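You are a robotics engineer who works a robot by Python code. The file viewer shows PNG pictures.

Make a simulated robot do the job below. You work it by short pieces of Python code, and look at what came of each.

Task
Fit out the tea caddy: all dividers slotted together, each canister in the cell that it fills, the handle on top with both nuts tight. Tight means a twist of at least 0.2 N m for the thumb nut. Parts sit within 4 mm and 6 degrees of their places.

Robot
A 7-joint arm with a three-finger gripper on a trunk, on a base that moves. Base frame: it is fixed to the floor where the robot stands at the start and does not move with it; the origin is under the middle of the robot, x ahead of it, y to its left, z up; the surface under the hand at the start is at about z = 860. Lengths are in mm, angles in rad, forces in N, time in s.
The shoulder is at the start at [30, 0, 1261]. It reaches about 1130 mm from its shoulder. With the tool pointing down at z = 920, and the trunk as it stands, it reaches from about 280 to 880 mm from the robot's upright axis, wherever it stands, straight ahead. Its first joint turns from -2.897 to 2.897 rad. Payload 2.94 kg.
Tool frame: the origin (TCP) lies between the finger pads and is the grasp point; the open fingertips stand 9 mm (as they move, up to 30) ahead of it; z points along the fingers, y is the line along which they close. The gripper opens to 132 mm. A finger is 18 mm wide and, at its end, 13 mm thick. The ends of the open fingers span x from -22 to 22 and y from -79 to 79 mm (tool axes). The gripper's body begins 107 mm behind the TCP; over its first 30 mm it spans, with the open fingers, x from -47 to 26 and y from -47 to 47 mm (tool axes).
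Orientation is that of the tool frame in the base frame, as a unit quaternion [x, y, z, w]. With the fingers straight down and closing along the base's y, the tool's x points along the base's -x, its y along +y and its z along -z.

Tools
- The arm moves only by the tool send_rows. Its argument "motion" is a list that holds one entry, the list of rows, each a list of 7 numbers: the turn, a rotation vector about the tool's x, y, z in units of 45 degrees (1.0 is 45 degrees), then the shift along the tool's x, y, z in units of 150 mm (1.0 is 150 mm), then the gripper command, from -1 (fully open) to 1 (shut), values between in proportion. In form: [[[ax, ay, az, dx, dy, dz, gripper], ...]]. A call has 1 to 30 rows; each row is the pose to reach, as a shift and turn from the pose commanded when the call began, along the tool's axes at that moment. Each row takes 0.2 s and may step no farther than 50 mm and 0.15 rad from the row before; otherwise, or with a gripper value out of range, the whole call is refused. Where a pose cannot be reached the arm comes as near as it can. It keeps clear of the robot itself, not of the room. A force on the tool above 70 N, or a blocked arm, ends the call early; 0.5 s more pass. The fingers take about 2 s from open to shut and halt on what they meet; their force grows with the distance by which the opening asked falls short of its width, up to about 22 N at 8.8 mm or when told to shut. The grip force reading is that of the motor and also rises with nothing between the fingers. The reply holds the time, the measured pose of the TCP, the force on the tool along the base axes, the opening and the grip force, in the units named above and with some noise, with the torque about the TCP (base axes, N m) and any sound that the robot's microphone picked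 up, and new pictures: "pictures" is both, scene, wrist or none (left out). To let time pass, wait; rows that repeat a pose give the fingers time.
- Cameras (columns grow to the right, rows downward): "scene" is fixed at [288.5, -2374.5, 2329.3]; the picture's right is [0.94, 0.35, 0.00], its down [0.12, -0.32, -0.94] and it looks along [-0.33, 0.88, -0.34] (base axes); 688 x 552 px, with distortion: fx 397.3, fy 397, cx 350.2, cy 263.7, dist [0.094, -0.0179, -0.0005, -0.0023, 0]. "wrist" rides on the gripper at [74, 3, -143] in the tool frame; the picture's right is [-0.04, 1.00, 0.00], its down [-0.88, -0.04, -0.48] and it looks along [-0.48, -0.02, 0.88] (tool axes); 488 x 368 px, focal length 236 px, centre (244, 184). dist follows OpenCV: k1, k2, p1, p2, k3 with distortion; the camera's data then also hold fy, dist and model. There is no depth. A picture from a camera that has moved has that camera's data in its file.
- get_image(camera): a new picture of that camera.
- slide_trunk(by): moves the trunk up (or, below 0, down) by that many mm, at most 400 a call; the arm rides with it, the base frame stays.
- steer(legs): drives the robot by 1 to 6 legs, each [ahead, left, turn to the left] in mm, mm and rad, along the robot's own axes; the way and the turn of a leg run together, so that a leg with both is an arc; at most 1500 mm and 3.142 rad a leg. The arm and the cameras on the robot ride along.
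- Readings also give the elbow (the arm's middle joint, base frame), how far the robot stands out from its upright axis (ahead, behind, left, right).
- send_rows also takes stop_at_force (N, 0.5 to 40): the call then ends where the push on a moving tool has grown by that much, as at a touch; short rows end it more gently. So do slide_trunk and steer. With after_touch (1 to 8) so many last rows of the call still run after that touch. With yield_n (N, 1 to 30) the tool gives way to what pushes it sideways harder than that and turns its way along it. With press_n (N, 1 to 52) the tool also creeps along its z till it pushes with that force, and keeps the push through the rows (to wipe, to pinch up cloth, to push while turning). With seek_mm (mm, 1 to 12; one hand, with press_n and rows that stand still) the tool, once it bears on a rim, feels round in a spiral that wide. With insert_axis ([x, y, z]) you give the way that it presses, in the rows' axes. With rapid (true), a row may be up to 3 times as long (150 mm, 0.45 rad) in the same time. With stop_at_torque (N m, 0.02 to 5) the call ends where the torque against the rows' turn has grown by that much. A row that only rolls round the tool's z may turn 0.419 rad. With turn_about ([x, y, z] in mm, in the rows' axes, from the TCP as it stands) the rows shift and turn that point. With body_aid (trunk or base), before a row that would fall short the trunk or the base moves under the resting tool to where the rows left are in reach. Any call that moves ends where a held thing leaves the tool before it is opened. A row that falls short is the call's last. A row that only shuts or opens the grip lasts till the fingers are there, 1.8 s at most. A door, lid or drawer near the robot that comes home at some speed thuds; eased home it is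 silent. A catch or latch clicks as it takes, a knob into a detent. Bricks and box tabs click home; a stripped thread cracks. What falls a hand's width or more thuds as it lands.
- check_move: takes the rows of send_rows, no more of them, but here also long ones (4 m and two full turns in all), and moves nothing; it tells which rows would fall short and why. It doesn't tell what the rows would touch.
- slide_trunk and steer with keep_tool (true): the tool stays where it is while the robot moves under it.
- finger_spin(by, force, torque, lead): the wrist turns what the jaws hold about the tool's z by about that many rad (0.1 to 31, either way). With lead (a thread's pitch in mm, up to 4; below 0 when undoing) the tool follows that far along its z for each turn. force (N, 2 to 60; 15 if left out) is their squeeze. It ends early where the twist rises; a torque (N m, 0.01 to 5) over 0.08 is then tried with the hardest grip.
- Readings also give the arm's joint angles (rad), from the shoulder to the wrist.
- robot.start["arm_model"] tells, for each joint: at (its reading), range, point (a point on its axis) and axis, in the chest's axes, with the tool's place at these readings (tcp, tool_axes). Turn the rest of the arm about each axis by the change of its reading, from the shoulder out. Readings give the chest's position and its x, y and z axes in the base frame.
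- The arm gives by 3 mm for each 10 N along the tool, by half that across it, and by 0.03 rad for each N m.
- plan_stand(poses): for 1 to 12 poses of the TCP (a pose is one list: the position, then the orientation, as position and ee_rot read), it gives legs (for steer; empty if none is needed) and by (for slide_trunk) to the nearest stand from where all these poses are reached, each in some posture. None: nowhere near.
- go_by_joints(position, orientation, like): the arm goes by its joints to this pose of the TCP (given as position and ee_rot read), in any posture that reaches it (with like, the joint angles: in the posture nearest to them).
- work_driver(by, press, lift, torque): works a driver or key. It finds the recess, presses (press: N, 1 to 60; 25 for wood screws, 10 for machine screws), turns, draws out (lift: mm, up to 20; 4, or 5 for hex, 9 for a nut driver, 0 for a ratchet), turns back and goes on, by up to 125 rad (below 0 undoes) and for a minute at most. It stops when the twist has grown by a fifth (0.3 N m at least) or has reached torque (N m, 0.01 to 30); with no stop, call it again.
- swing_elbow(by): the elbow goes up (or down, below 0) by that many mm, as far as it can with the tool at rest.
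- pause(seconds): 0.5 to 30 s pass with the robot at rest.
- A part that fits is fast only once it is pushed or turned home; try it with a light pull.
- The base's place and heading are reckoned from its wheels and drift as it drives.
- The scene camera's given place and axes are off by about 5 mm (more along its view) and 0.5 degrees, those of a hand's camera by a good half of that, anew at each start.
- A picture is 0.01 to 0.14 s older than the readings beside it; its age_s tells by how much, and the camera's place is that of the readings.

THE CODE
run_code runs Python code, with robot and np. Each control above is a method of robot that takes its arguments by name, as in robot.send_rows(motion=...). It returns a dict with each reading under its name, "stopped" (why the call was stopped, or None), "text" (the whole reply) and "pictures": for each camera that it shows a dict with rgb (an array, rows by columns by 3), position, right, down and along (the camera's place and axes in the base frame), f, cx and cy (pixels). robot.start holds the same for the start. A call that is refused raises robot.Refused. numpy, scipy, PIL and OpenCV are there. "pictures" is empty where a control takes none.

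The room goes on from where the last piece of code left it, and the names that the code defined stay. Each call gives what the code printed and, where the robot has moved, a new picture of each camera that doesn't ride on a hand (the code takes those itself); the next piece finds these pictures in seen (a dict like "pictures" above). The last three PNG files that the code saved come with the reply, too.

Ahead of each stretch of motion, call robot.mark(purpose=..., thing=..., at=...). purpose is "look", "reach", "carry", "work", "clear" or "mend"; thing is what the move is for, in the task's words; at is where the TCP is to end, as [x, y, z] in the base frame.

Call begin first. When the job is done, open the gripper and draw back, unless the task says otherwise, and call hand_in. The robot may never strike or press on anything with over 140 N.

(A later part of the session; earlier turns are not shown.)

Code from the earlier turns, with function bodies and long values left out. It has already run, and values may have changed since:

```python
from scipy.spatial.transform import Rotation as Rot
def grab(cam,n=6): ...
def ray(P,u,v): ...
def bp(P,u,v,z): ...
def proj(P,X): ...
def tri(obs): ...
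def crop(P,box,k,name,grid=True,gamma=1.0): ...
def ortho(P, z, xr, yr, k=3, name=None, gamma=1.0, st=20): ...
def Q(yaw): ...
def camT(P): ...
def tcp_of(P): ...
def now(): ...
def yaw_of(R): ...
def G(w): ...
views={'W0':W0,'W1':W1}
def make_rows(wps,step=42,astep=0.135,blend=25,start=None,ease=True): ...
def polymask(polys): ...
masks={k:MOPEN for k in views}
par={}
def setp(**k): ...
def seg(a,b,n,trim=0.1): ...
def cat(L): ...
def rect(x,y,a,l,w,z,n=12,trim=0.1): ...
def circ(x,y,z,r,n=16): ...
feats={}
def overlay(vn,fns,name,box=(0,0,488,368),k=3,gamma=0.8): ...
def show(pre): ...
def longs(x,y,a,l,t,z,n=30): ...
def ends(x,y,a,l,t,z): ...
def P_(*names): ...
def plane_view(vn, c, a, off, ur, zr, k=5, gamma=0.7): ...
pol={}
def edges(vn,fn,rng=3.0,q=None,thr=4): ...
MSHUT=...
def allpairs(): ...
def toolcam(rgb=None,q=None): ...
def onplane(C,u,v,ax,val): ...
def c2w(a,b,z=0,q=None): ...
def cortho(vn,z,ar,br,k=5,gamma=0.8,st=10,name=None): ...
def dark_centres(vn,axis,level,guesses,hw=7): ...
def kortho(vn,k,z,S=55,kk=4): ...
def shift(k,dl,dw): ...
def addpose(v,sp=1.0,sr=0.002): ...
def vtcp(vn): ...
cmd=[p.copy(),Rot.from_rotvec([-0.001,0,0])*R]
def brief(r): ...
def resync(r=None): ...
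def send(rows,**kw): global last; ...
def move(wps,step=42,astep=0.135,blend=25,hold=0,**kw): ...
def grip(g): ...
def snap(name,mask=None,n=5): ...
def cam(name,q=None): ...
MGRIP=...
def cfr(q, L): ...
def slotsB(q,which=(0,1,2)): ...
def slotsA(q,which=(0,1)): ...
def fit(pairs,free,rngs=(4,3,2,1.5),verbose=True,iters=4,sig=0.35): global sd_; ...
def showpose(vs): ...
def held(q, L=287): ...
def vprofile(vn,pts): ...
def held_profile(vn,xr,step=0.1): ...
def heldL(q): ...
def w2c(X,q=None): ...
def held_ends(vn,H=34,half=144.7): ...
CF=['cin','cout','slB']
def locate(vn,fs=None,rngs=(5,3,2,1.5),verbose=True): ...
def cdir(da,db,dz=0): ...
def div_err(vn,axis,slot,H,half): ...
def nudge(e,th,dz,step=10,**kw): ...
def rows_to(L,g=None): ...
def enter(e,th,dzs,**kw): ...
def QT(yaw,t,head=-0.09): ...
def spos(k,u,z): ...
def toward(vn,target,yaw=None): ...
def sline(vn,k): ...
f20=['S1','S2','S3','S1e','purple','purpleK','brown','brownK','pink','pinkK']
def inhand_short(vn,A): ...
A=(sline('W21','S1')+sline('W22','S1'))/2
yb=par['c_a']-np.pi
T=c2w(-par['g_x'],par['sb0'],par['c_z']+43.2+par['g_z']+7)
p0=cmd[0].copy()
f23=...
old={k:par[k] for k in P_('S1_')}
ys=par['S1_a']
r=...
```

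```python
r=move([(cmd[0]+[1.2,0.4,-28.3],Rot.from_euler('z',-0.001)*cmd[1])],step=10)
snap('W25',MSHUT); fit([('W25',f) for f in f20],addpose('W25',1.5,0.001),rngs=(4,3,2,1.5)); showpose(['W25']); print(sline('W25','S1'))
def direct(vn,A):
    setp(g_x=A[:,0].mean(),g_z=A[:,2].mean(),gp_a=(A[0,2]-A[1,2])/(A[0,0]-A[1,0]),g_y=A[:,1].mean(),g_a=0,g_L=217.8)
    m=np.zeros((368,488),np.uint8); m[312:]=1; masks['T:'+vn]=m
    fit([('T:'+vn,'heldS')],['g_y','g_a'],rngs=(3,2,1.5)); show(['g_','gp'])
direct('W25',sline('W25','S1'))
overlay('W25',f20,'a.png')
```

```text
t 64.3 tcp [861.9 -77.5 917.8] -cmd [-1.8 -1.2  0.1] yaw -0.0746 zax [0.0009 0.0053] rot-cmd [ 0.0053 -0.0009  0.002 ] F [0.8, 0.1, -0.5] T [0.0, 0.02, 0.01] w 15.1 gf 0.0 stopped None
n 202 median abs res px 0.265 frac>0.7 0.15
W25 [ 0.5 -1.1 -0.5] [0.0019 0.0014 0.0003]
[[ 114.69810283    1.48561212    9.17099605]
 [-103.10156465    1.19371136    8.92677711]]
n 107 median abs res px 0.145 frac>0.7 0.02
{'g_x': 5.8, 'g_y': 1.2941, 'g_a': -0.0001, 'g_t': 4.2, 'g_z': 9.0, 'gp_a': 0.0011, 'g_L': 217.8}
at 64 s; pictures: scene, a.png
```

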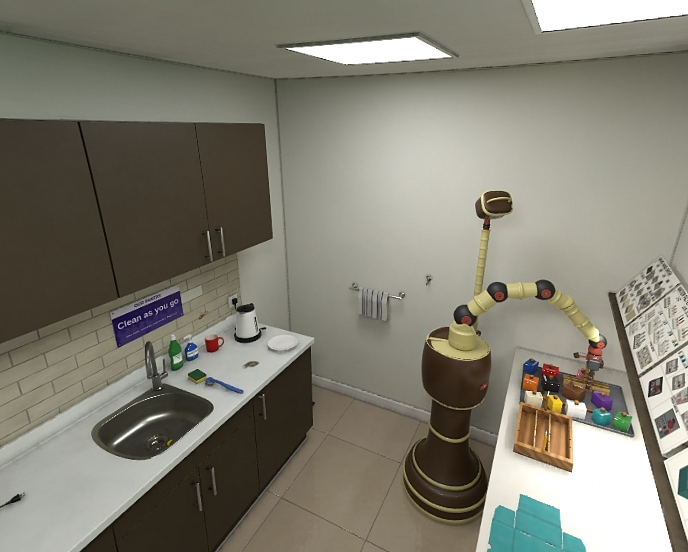

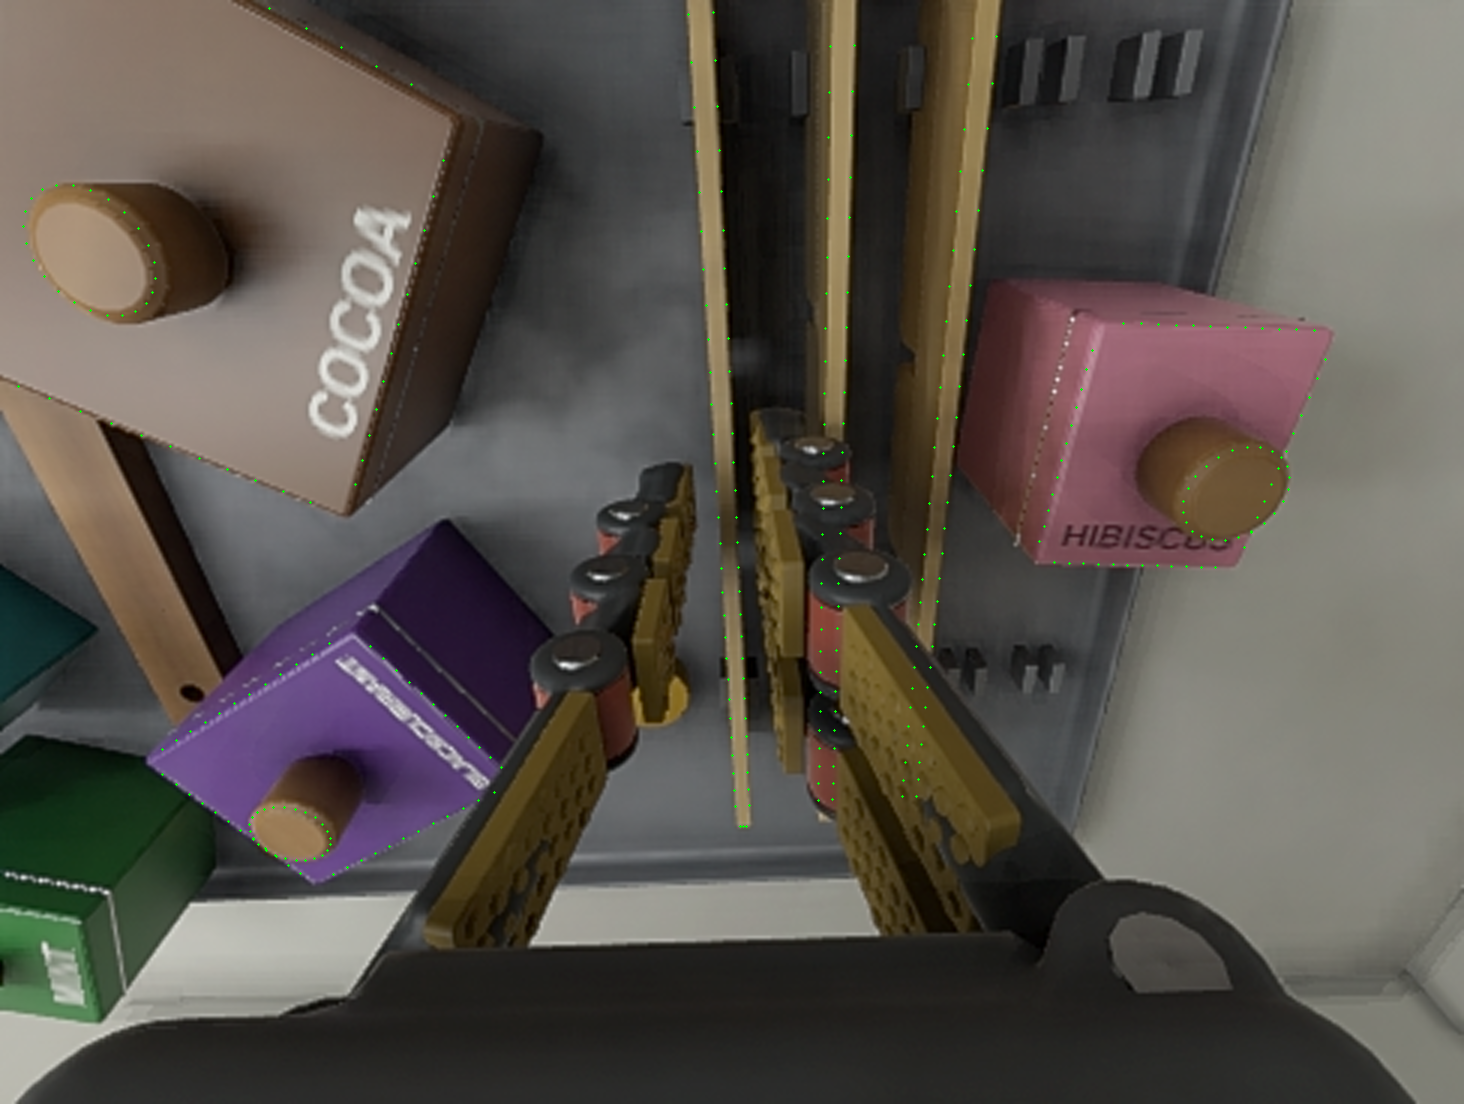

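```python
A25=sline('W25','S1')
r=send([[0,0,0,0,0,0,1.0]])
snap('W26',MGRIP); fit([('W26',f) for f in f20 if f[:2]!='S1'],addpose('W26',1.5,0.001),rngs=(4,3,2,1.5)); A26=sline('W26','S1'); print(A26)
r=send(rows_to([(cmd[0]+[0,0.3,d],cmd[1]) for d in(1.5,4,7,11,15,20)]),stop_at_force=6)
snap('W27',MGRIP); overlay('W27',[],'a.png')
inhand_short('W26',A26); print(held_profile('W27',(-130,-85)))
```

```text
t 65.2 tcp [862.6 -77.  919. ] -cmd [-1.1 -0.7  1.3] yaw -0.0749 zax [-0.0005  0.0049] rot-cmd [0.0049 0.0005 0.0017] F [-0.4, 0.2, 0.7] T [0.0, 0.0, 0.01] w 4.2 gf 19.6 stopped None
    ['mean force: [-0.13, -0.3, -0.08]']
n 155 median abs res px 0.254 frac>0.7 0.15
[[ 114.79528498    0.60625887    9.50939565]
 [-103.00327754    0.26087897    8.79744443]]
t 67.0 tcp [861.4 -77.2 937.4] -cmd [-2.3 -1.2 -0.3] yaw -0.0764 zax [-0.0014  0.006 ] rot-cmd [0.006  0.0014 0.0003] F [-0.3, 0.4, 0.3] T [-0.03, 0.0, 0.0] w 4.2 gf 19.5 stopped None
n 68 median abs res px 0.132 frac>0.7 0.0
{'g_x': 5.9, 'g_y': 0.4013, 'g_a': -0.0014, 'g_t': 4.2, 'g_z': 9.1, 'gp_a': 0.0033, 'g_L': 217.8}
n 34 median abs res px 0.161 frac>0.7 0.0
{'g_x': 5.9, 'g_y': 0.4569, 'g_a': -0.0018, 'g_t': 4.2, 'g_z': 9.1, 'gp_a': 0.0033, 'g_L': 217.8}
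far end [(-128.7, -23), (-118.7, 7), (-115.9, 10), (-113.1, -12), (-103.5, 20)] model -103.00399627833508
[(-112.0, 6), (-110.4, -46), (-107.7, -12), (-103.5, 30)]
at 67 s; pictures: scene, a.png
```

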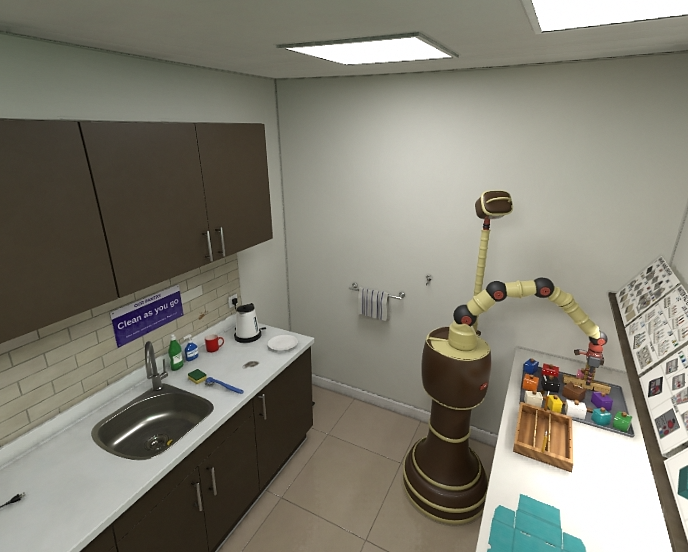

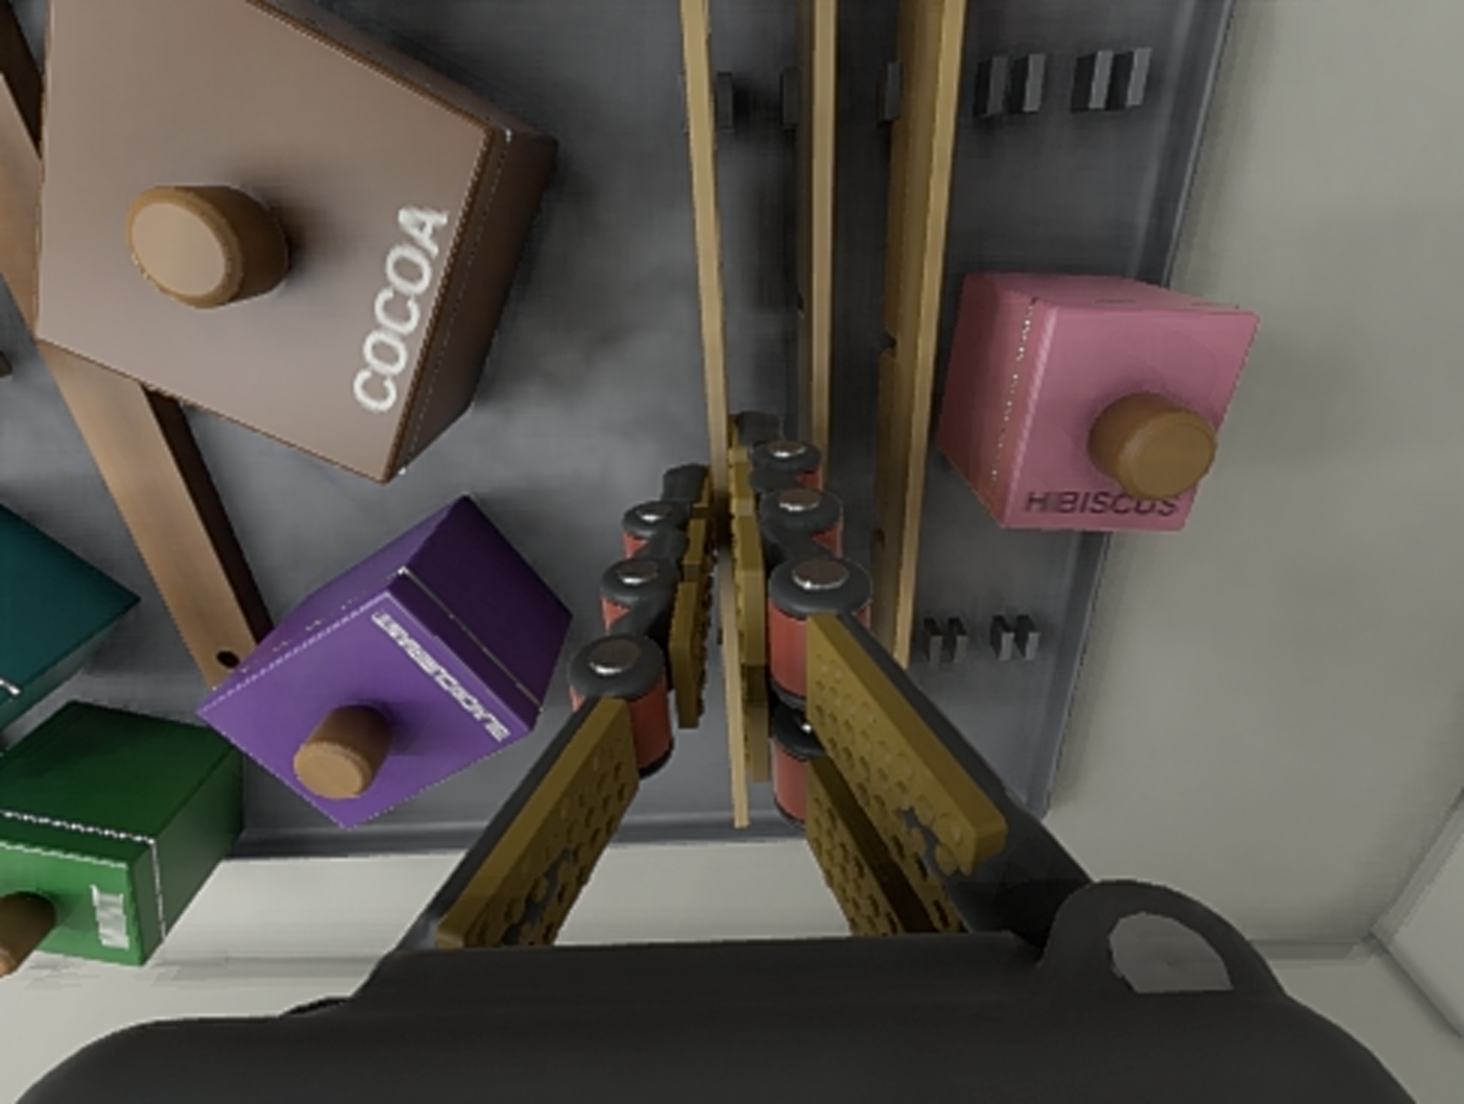

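```python
setp(g_x=5.6,g_y=0.43,g_a=-0.0016)
def carry_short(slot,yaw,via_yaws):
    sg=1 if abs(yaw-yb)<1 else -1
    T=c2w(-sg*par['g_x'],slot,par['c_z']+43.2+par['g_z']+7)
    robot.mark(purpose='carry',thing='short divider',at=[round(T[0]),round(T[1]),925])
    p0=cmd[0].copy()
    return move([([p0[0],p0[1],972],cmd[1]),([800,p0[1]-12,1012],via_yaws[0]),([720,-330,1098],via_yaws[1]),([T[0]+12,T[1]+30,1093],via_yaws[2]),([T[0],T[1],1040],yaw),(T,yaw)],step=44,astep=0.147,blend=22)
r=carry_short(par['sb0'],yb,(-0.25,-1.7,-3.0))
print(r['joint angles'])
snap('W28',MGRIP); locate('W28',CF+['slA'],rngs=(7,5,3,2,1.5)); overlay('W28',CF+['slA'],'a.png')
print(held_profile('W28',(-130,-85)))
e,th,h=div_err('W28','a',par['sb0'],43.2,108.9)
```

```text
t 73.6 tcp [ 599.5 -623.2  967.6] -cmd [-2.6 -1.8 -3.4] yaw 3.0400 zax [0.004  0.0044] rot-cmd [ 0.0044 -0.004  -0.001 ] F [0.3, 0.4, 0.3] T [0.0, -0.02, -0.01] w 4.2 gf 19.5 stopped None
[0.227, 0.433, 0.606, 1.499, 0.01, 0.599, 2.466]
n 141 median abs res px 0.142 frac>0.7 0.01
W28 [ 1.  -0.2 -0. ] [-0.0004 -0.0001 -0.0003]
[(-102.6, 30)]
ends [[107.19, -67.68, 3.34], [-110.61, -67.75, 3.25]] need da,db [1.71 2.55] dyaw -0.0003
at 74 s; pictures: scene, a.png
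```

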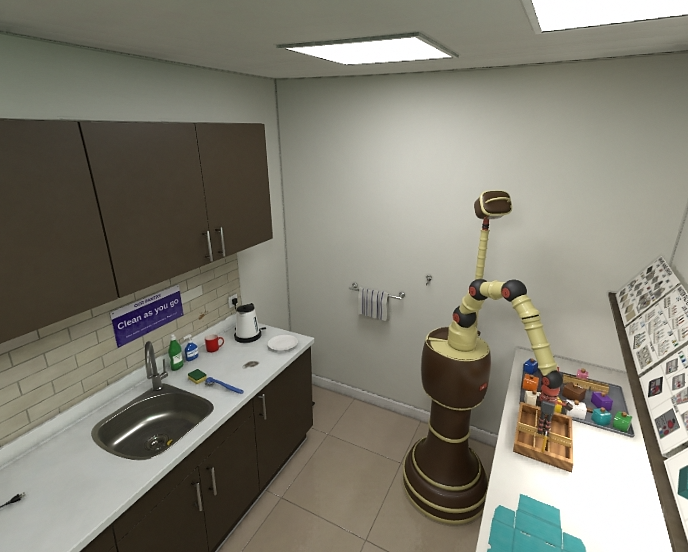

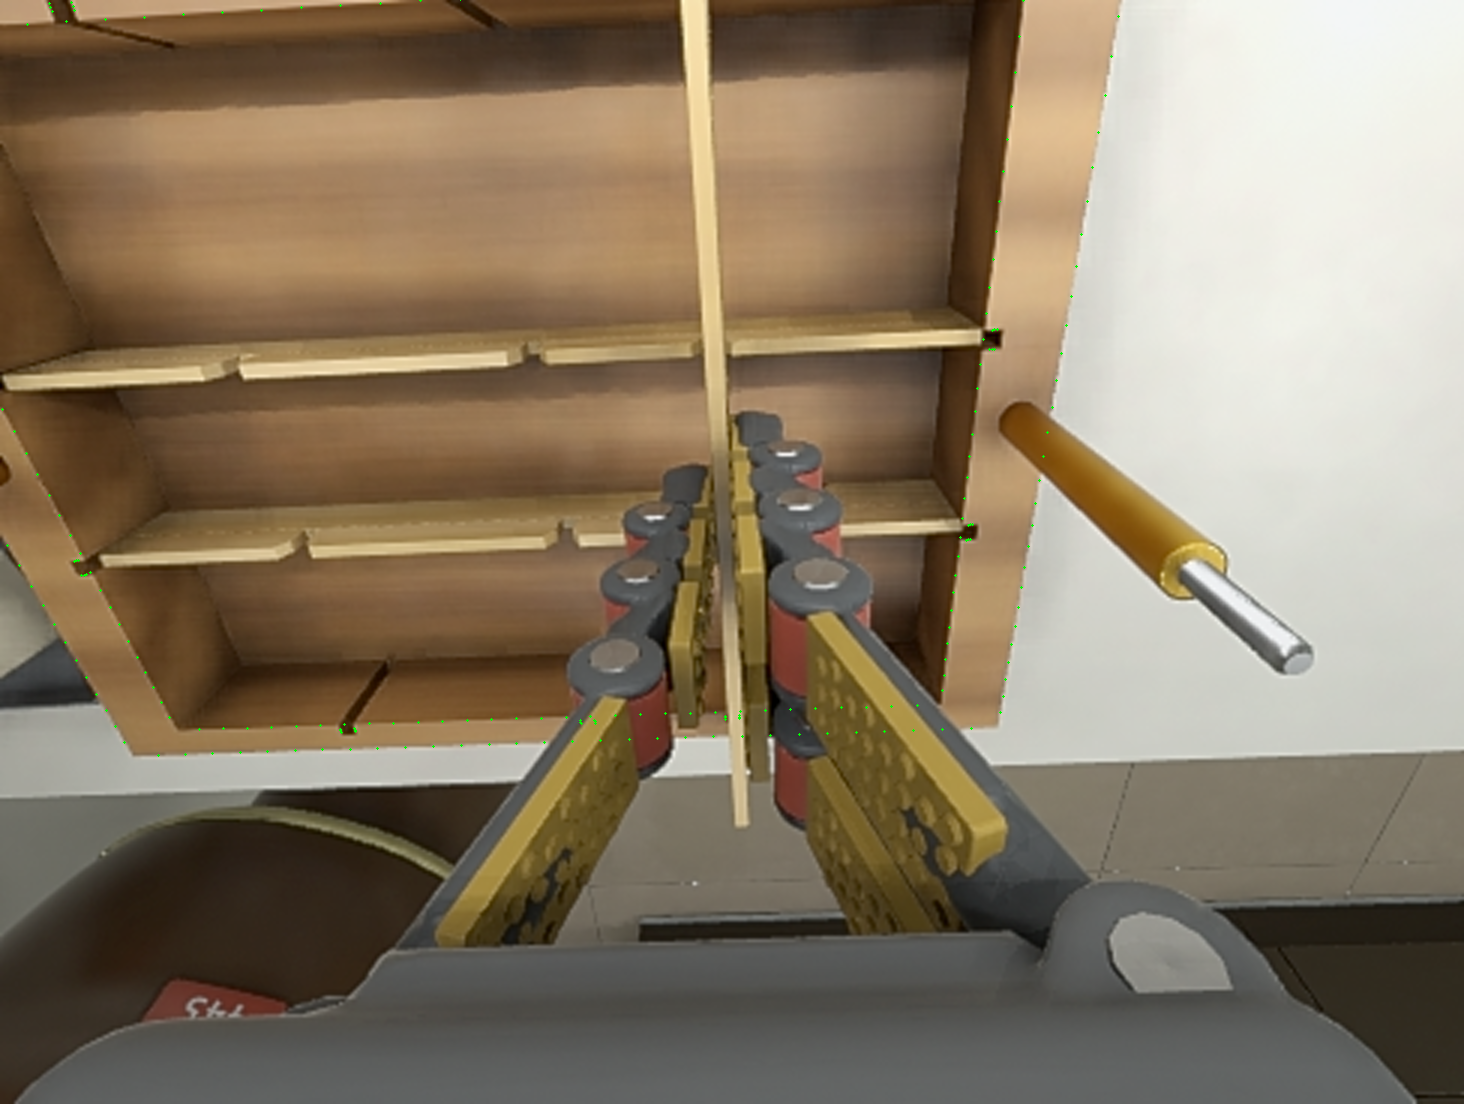

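```python
setp(g_x=5.85)
CF2=CF+['slA']
r=enter([1.1,2.2],0,[0.5,1,1])
snap('W29',MGRIP); locate('W29',CF2); e,th,h=div_err('W29','a',par['sb0'],43.2,108.9)
crop(views['W29'],(200,200,290,290),9,'c.png')
```

```text
t 74.3 tcp [ 601.3 -620.6  967.2] -cmd [-2.1 -1.3 -2.9] yaw 3.0374 zax [0.0047 0.0041] rot-cmd [ 0.0042 -0.0047 -0.0036] F [0.3, -0.2, 0.0] T [-0.03, -0.01, 0.0] w 4.2 gf 19.5 stopped None
n 151 median abs res px 0.141 frac>0.7 0.01
W29 [ 1.1 -1.4 -0.4] [0.0002 0.0009 0.0017]
ends [[108.39, -65.38, 2.88], [-109.41, -65.33, 2.87]] need da,db [0.51 0.19] dyaw 0.0002
at 74 s; pictures: scene, c.png
```

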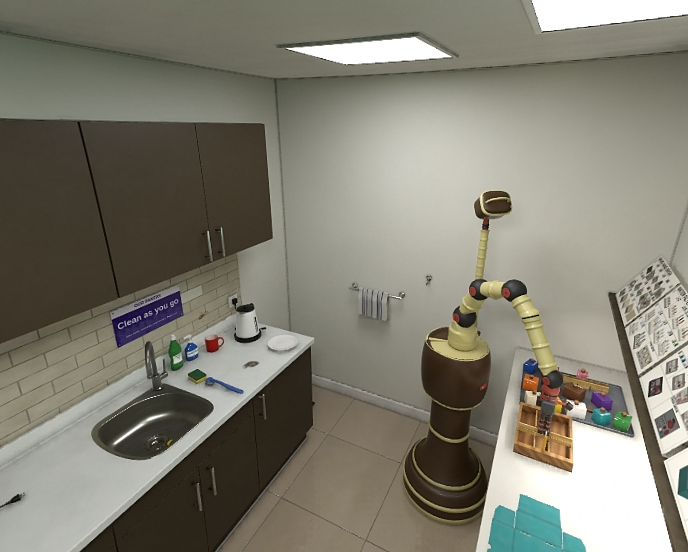

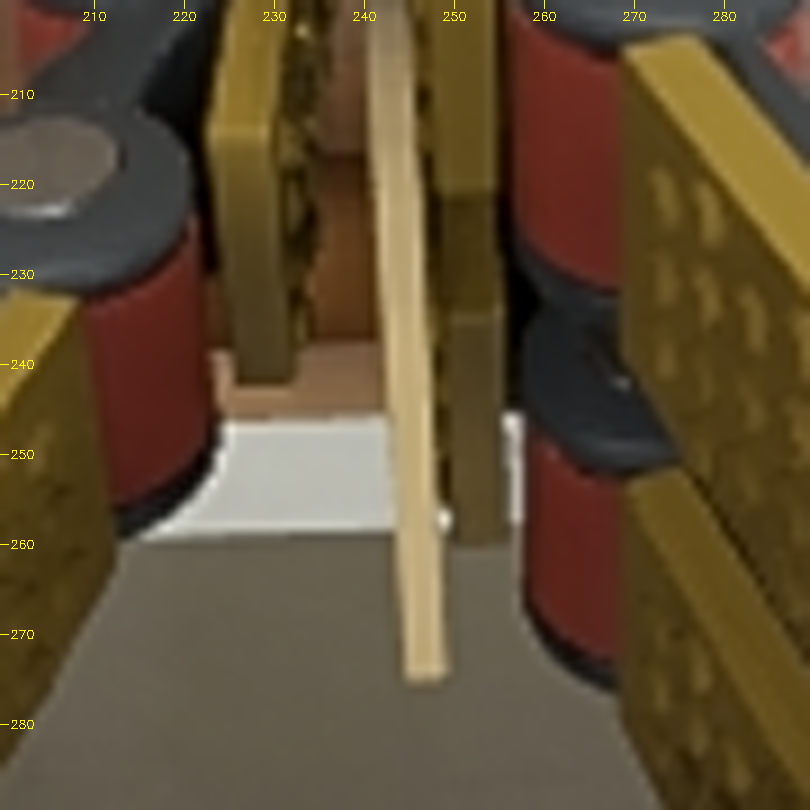

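```python
r=enter([0.4,0.1],0,[1,2,3,4,5,6.5,8.5,11,14,18,22,26,30,34,37,39.5,41,42.3],stop_at_force=3)
snap('W30',MGRIP); locate('W30',CF2); e,th,h=div_err('W30','a',par['sb0'],43.2,108.9)
print(held_profile('W30',(-130,-85)))
overlay('W30',CF2,'a.png')
```

```text
t 78.2 tcp [ 601.6 -619.9  925.4] -cmd [-2.2 -0.6 -2.3] yaw 3.0392 zax [0.0038 0.0011] rot-cmd [ 0.0011 -0.0038 -0.0018] F [-1.2, -0.3, 0.3] T [-0.05, 0.01, -0.04] w 4.2 gf 19.8 stopped None
n 117 median abs res px 0.157 frac>0.7 0.04
W30 [ 2.2 -0.9 -0.3] [ 0.0008 -0.0005 -0.0001]
ends [[109.81, -64.53, -38.56], [-107.99, -64.46, -38.73]] need da,db [-0.91 -0.67] dyaw 0.0003
[(-114.4, 40), (-106.3, -45), (-102.5, 17)]
at 78 s; pictures: scene, a.png
```

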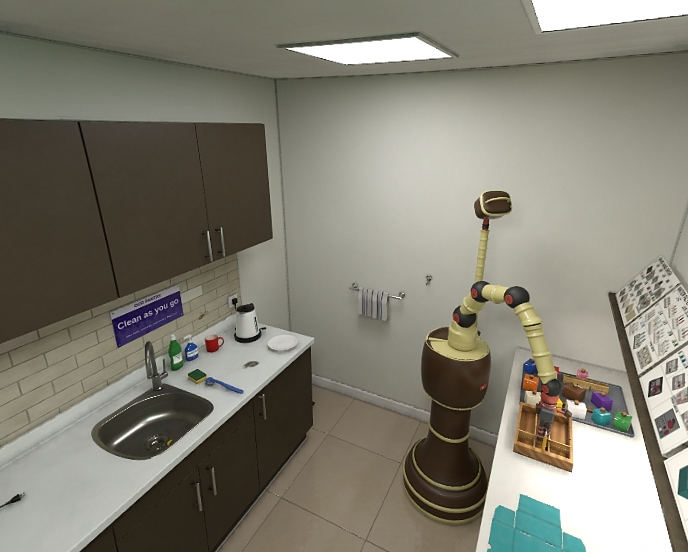

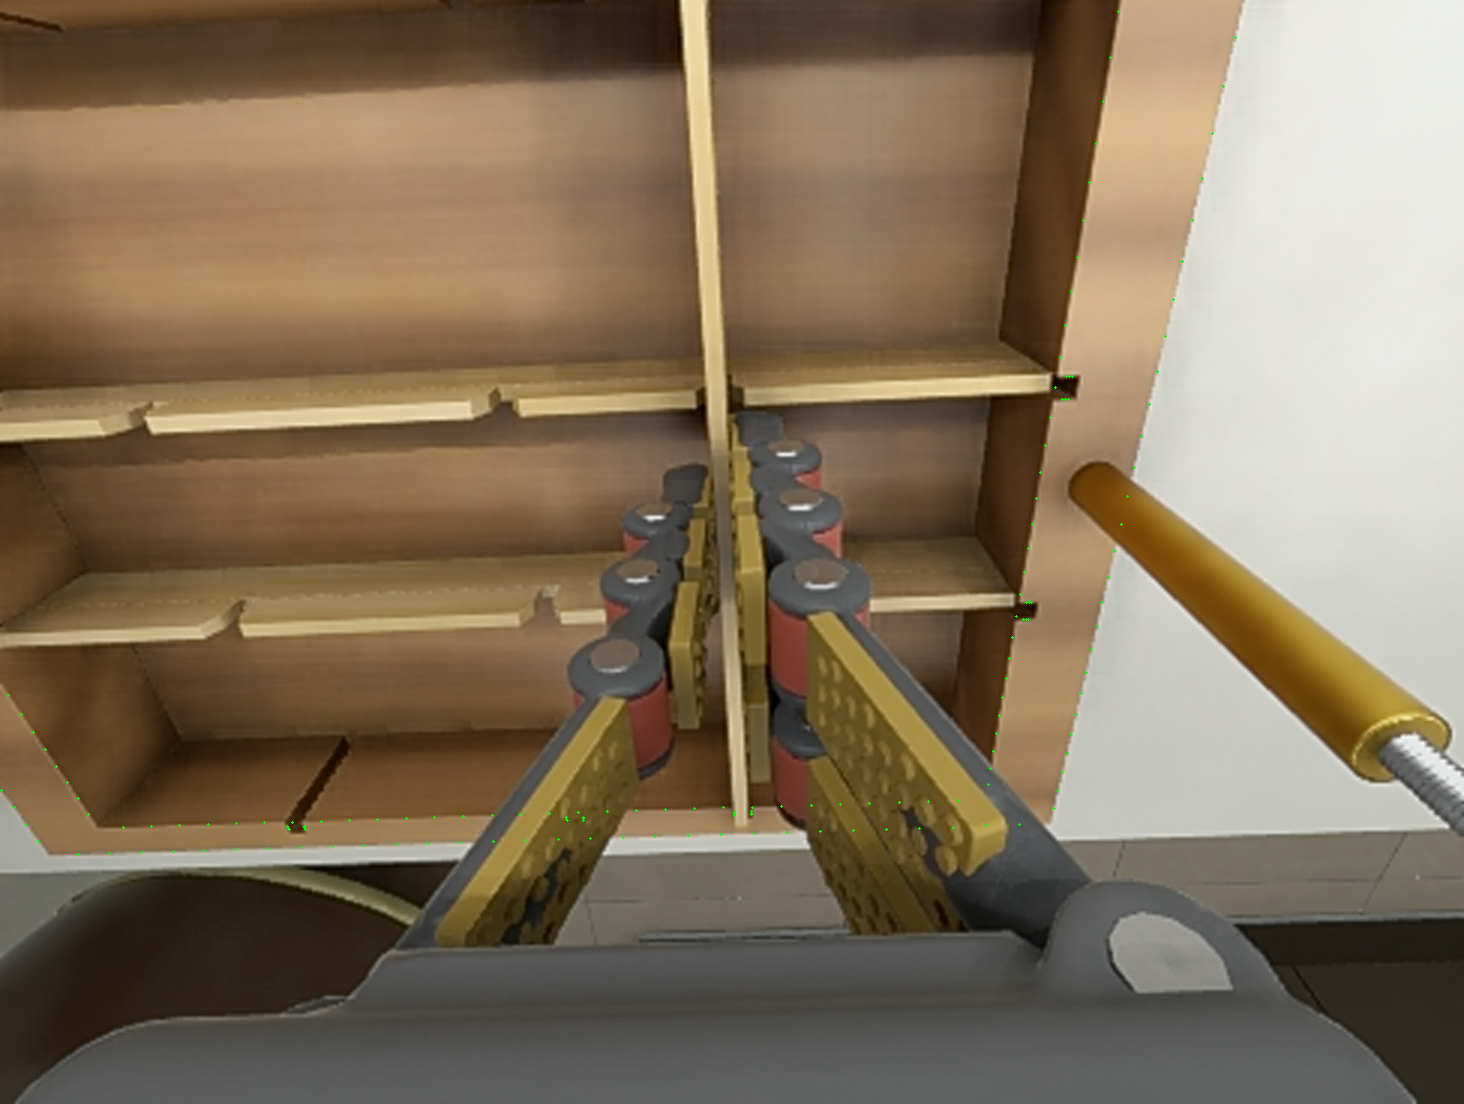

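```python
robot.mark(purpose='clear',thing='short divider',at=[602,-620,990])
grip(G(15))
bias=np.array([-1.6,-1.2,0.5])
robot.mark(purpose='reach',thing='short divider',at=spos('S2',-6,918).round(0).tolist())
ys=par['S2_a']
r=move([(cmd[0]+[0,0,65],cmd[1]),([715,-470,1003],-2.2),([800,-150,1000],-0.35),(spos('S2',-6,972)-bias,ys),(spos('S2',-6,946)-bias,ys)],step=44,astep=0.147,blend=22)
f31=['S2','S3','S2e','purple','purpleK','brown','brownK','pink','pinkK']
snap('W31',MSHUT); fit([('W31',f) for f in f31],addpose('W31',1.5,0.001),rngs=(5,3,2,1.5)); showpose(['W31']); print(sline('W31','S2')); direct('W31',sline('W31','S2'))
overlay('W31',f31,'a.png')
```

```text
t 78.8 tcp [ 602.5 -619.8  924.3] -cmd [-1.2 -0.5 -3.5] yaw 3.0379 zax [0.0031 0.0028] rot-cmd [ 0.0028 -0.0031 -0.0031] F [0.1, 0.5, -0.2] T [-0.01, 0.0, -0.04] w 14.9 gf 0.1 stopped None
    ['mean force: [0.12, -0.3, 0.41]']
t 85.0 tcp [851.8 -51.6 946.5] -cmd [-0.7 -1.9  1. ] yaw -0.0754 zax [0.0011 0.005 ] rot-cmd [ 0.005  -0.0011 -0.0027] F [-0.5, 0.8, -0.1] T [-0.01, -0.01, 0.02] w 14.9 gf 0.2 stopped None
n 179 median abs res px 0.21 frac>0.7 0.08
W31 [-1.8  1.4 -0.3] [0.0015 0.0028 0.0015]
[[ 1.02069417e+02 -2.62983303e-01  3.79562237e+01]
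 [-1.15729870e+02  7.82619473e-03  3.74688984e+01]]
n 115 median abs res px 0.159 frac>0.7 0.03
{'g_x': -6.8, 'g_y': -0.1462, 'g_a': -0.0023, 'g_t': 4.2, 'g_z': 37.7, 'gp_a': 0.0022, 'g_L': 217.8}
at 85 s; pictures: scene, a.png
```

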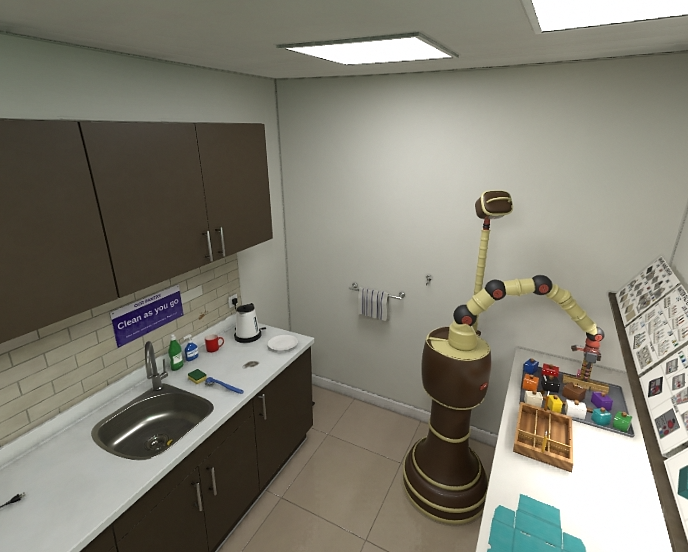

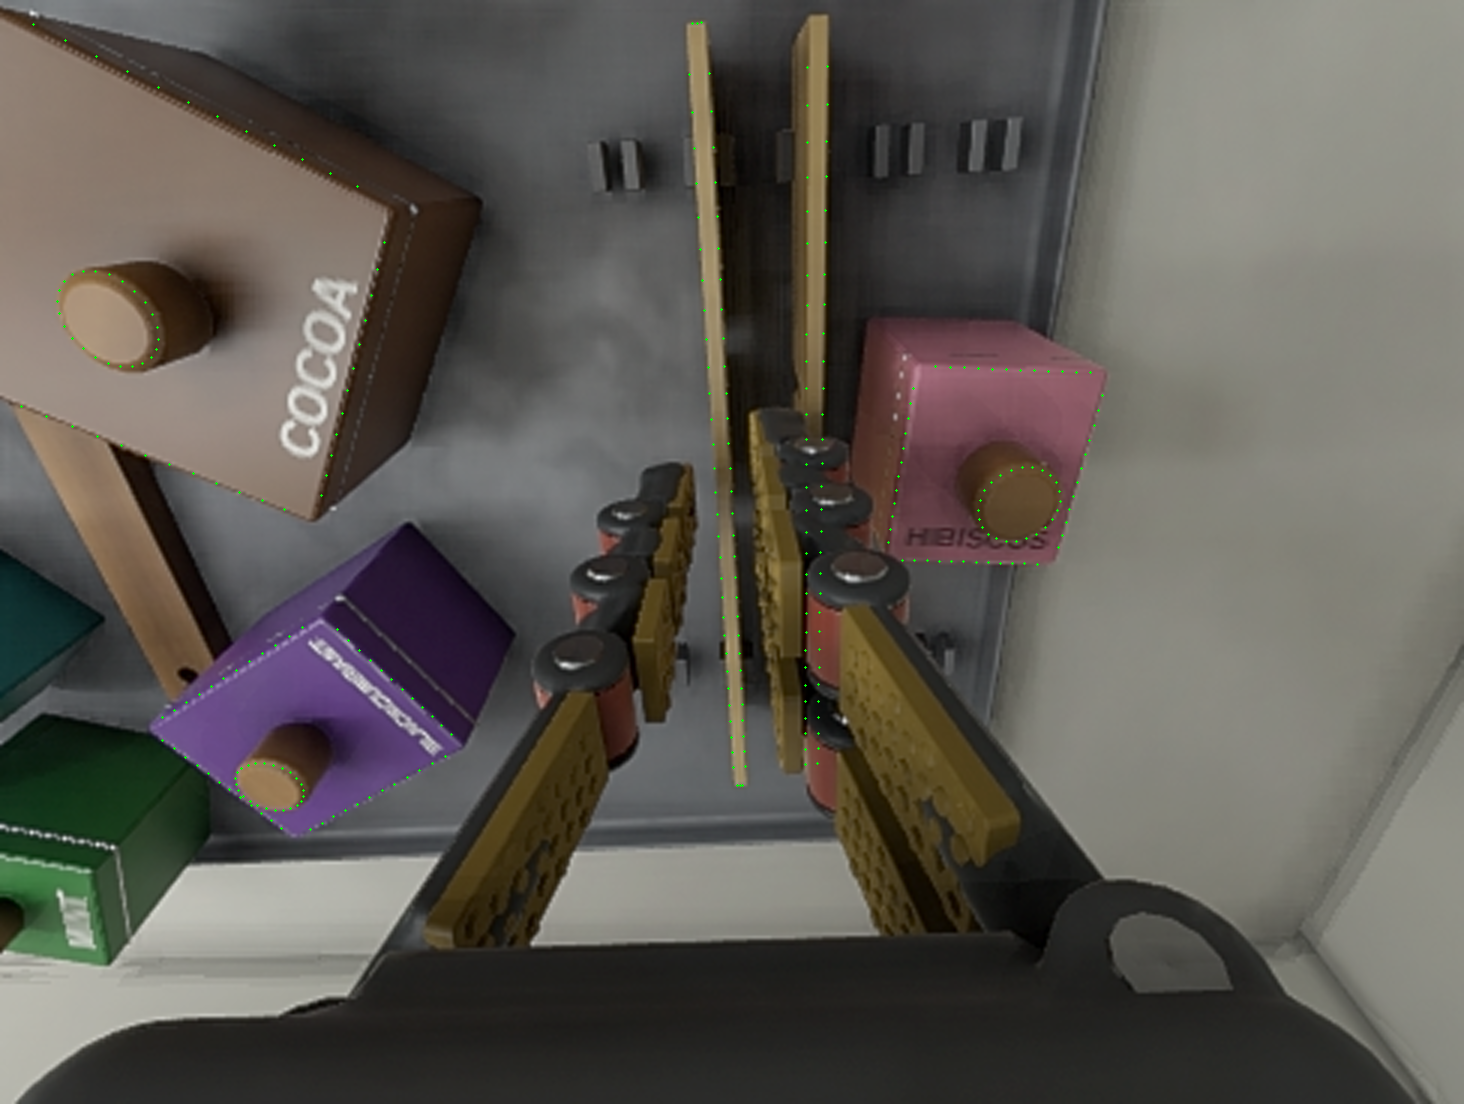

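```python
def take_short(k,fs,n,d):
    r=move([(cmd[0]+d,cmd[1])],step=10)
    v='W%d'%n; snap(v,MSHUT); fit([(v,f) for f in fs],addpose(v,1.5,0.001),rngs=(4,3,2,1.5)); direct(v,sline(v,k))
    off=par['g_y']-0.45
    if abs(off)>1.1:
        print('off centre',off); return False
    r=send([[0,0,0,0,0,0,1.0]])
    v='W%d'%(n+1); snap(v,MGRIP); fit([(v,f) for f in fs if f[:2]!=k],addpose(v,1.5,0.001),rngs=(4,3,2,1.5)); A=sline(v,k); print(A)
    inhand_short(v,A)
    r=send(rows_to([(cmd[0]+[0,off*0.4,d],cmd[1]) for d in(1.5,4,7,11,15,20)]),stop_at_force=6)
    v='W%d'%(n+2); snap(v,MGRIP); overlay(v,[],'a.png'); print(held_profile(v,(-130,-85)),held_profile(v,(90,104)))
    return True
take_short('S2',f31,32,np.array([0.8,-0.7,-28.3]))
```

```text
t 86.6 tcp [851.9 -50.9 917. ] -cmd [-1.4 -0.5 -0.2] yaw -0.0766 zax [0.0013 0.0055] rot-cmd [ 0.0055 -0.0013 -0.0039] F [0.0, -0.2, 0.4] T [0.0, 0.0, 0.03] w 14.9 gf 0.1 stopped None
n 146 median abs res px 0.298 frac>0.7 0.12
n 113 median abs res px 0.214 frac>0.7 0.1
{'g_x': -6.4, 'g_y': -0.1464, 'g_a': -0.0027, 'g_t': 4.2, 'g_z': 8.4, 'gp_a': 0.0007, 'g_L': 217.8}
t 87.8 tcp [851.7 -50.7 917.4] -cmd [-1.5 -0.3  0.2] yaw -0.0755 zax [-0.0012  0.0046] rot-cmd [ 0.0046  0.0012 -0.0028] F [0.6, -0.9, 0.8] T [-0.01, 0.0, 0.02] w 4.1 gf 19.9 stopped None
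    ['mean force: [-0.03, 0.09, 0.07]']
n 101 median abs res px 0.268 frac>0.7 0.11
[[ 1.02478809e+02 -8.41772992e-02  9.44052413e+00]
 [-1.15319732e+02  4.94114226e-01  8.89179540e+00]]
n 76 median abs res px 0.143 frac>0.7 0.0
{'g_x': -6.4, 'g_y': 0.3654, 'g_a': -0.002, 'g_t': 4.2, 'g_z': 9.2, 'gp_a': 0.0025, 'g_L': 217.8}
n 38 median abs res px 0.162 frac>0.7 0.0
{'g_x': -6.4, 'g_y': 0.4109, 'g_a': -0.0023, 'g_t': 4.2, 'g_z': 9.2, 'gp_a': 0.0025, 'g_L': 217.8}
far end [(-126.2, 10), (-123.2, -10), (-116.2, 32), (-114.6, -5)] model -115.32046104448779
t 89.4 tcp [852.5 -51.4 937.1] -cmd [-0.7 -0.7 -0.1] yaw -0.0758 zax [-0.0006  0.0048] rot-cmd [ 0.0048  0.0006 -0.0031] F [-0.6, 0.5, 0.2] T [-0.02, 0.03, 0.01] w 4.1 gf 19.7 stopped None
[(-118.9, -31), (-116.1, 25), (-114.6, -4)] [(100.8, -147)]
at 89 s; pictures: scene, a.png
```

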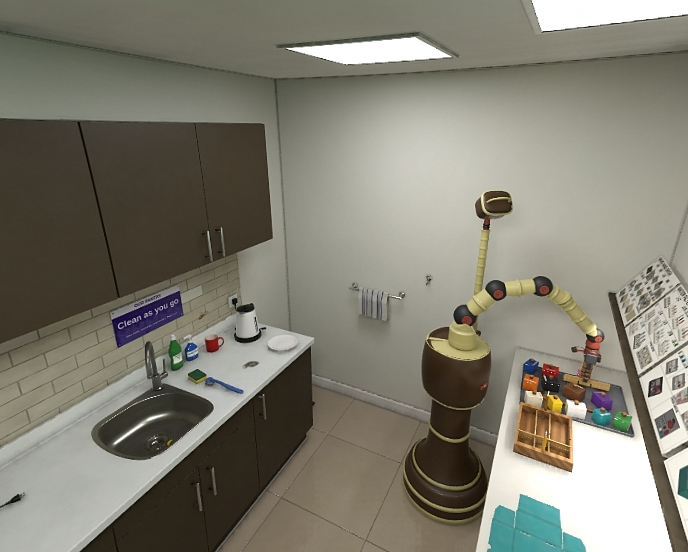

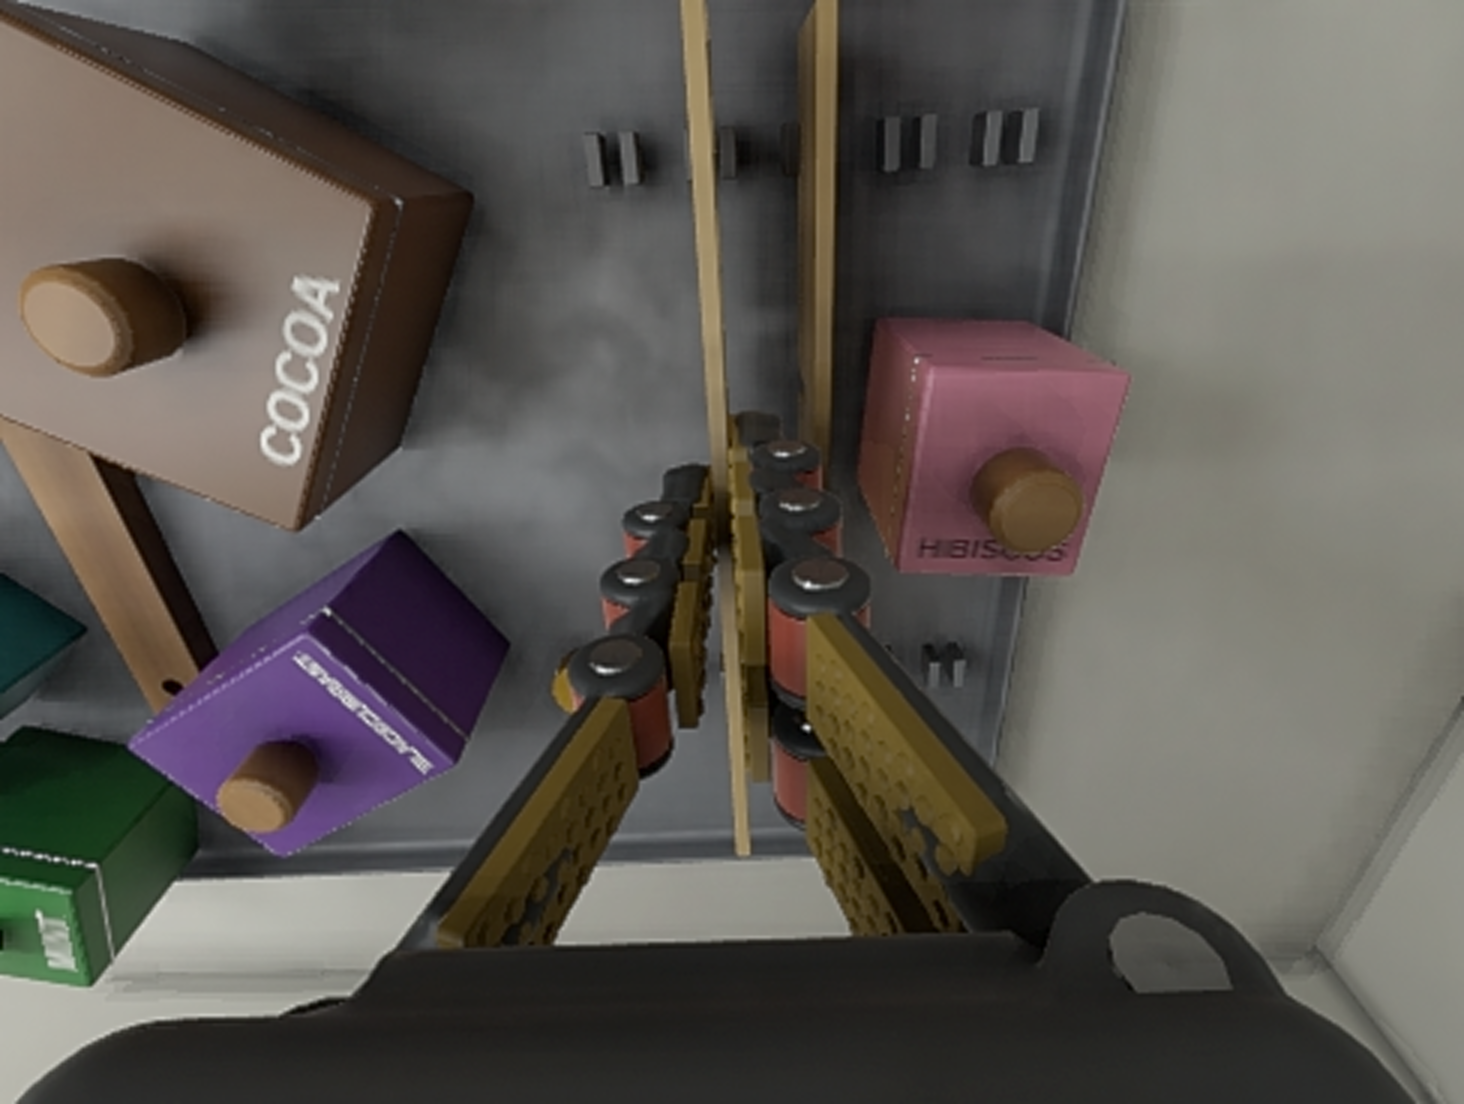

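```python
setp(g_x=-6.5,g_y=0.4,g_a=-0.0021)
cbias=np.array([-1.3,-1.6,-3.0])
def carry_short(slot,yaw,via_yaws):
    sg=1 if abs(yaw-yb)<1 else -1
    T=c2w(-sg*par['g_x'],slot,par['c_z']+43.2+par['g_z']+5.5)-cbias
    robot.mark(purpose='carry',thing='short divider',at=[round(T[0]),round(T[1]),925])
    p0=cmd[0].copy()
    return move([([p0[0],p0[1],976],cmd[1]),([800,p0[1]-15,1014],via_yaws[0]),([715,-330,1098],via_yaws[1]),([T[0]+12,T[1]+25,1093],via_yaws[2]),([T[0],T[1],1040],yaw),(T,yaw)],step=44,astep=0.147,blend=22)
yc=par['c_a']
r=carry_short(par['sb1'],yc,(-0.08,yc,yc))
snap('W35',MGRIP); locate('W35',CF2,rngs=(7,5,3,2,1.5)); overlay('W35',CF2,'a.png')
print(held_profile('W35',(-130,-85)))
e,th,h=div_err('W35','a',par['sb1'],43.2,108.9)
```

```text
t 94.2 tcp [ 608.1 -567.7  971.3] -cmd [ 0.3 -0.8 -1.3] yaw -0.1010 zax [0.0025 0.0061] rot-cmd [ 0.0061 -0.0025 -0.0004] F [-0.6, -0.1, -1.4] T [0.01, 0.06, 0.0] w 4.1 gf 20.3 stopped None
n 211 median abs res px 0.104 frac>0.7 0.01
W35 [ 0.1 -2.  -0.3] [-0.0007 -0.0012  0.0008]
[(-116.1, -21)]
ends [[-106.86, -12.81, 6.09], [110.94, -12.27, 7.32]] need da,db [-2.04  0.36] dyaw -0.0025
at 94 s; pictures: scene, a.png
```

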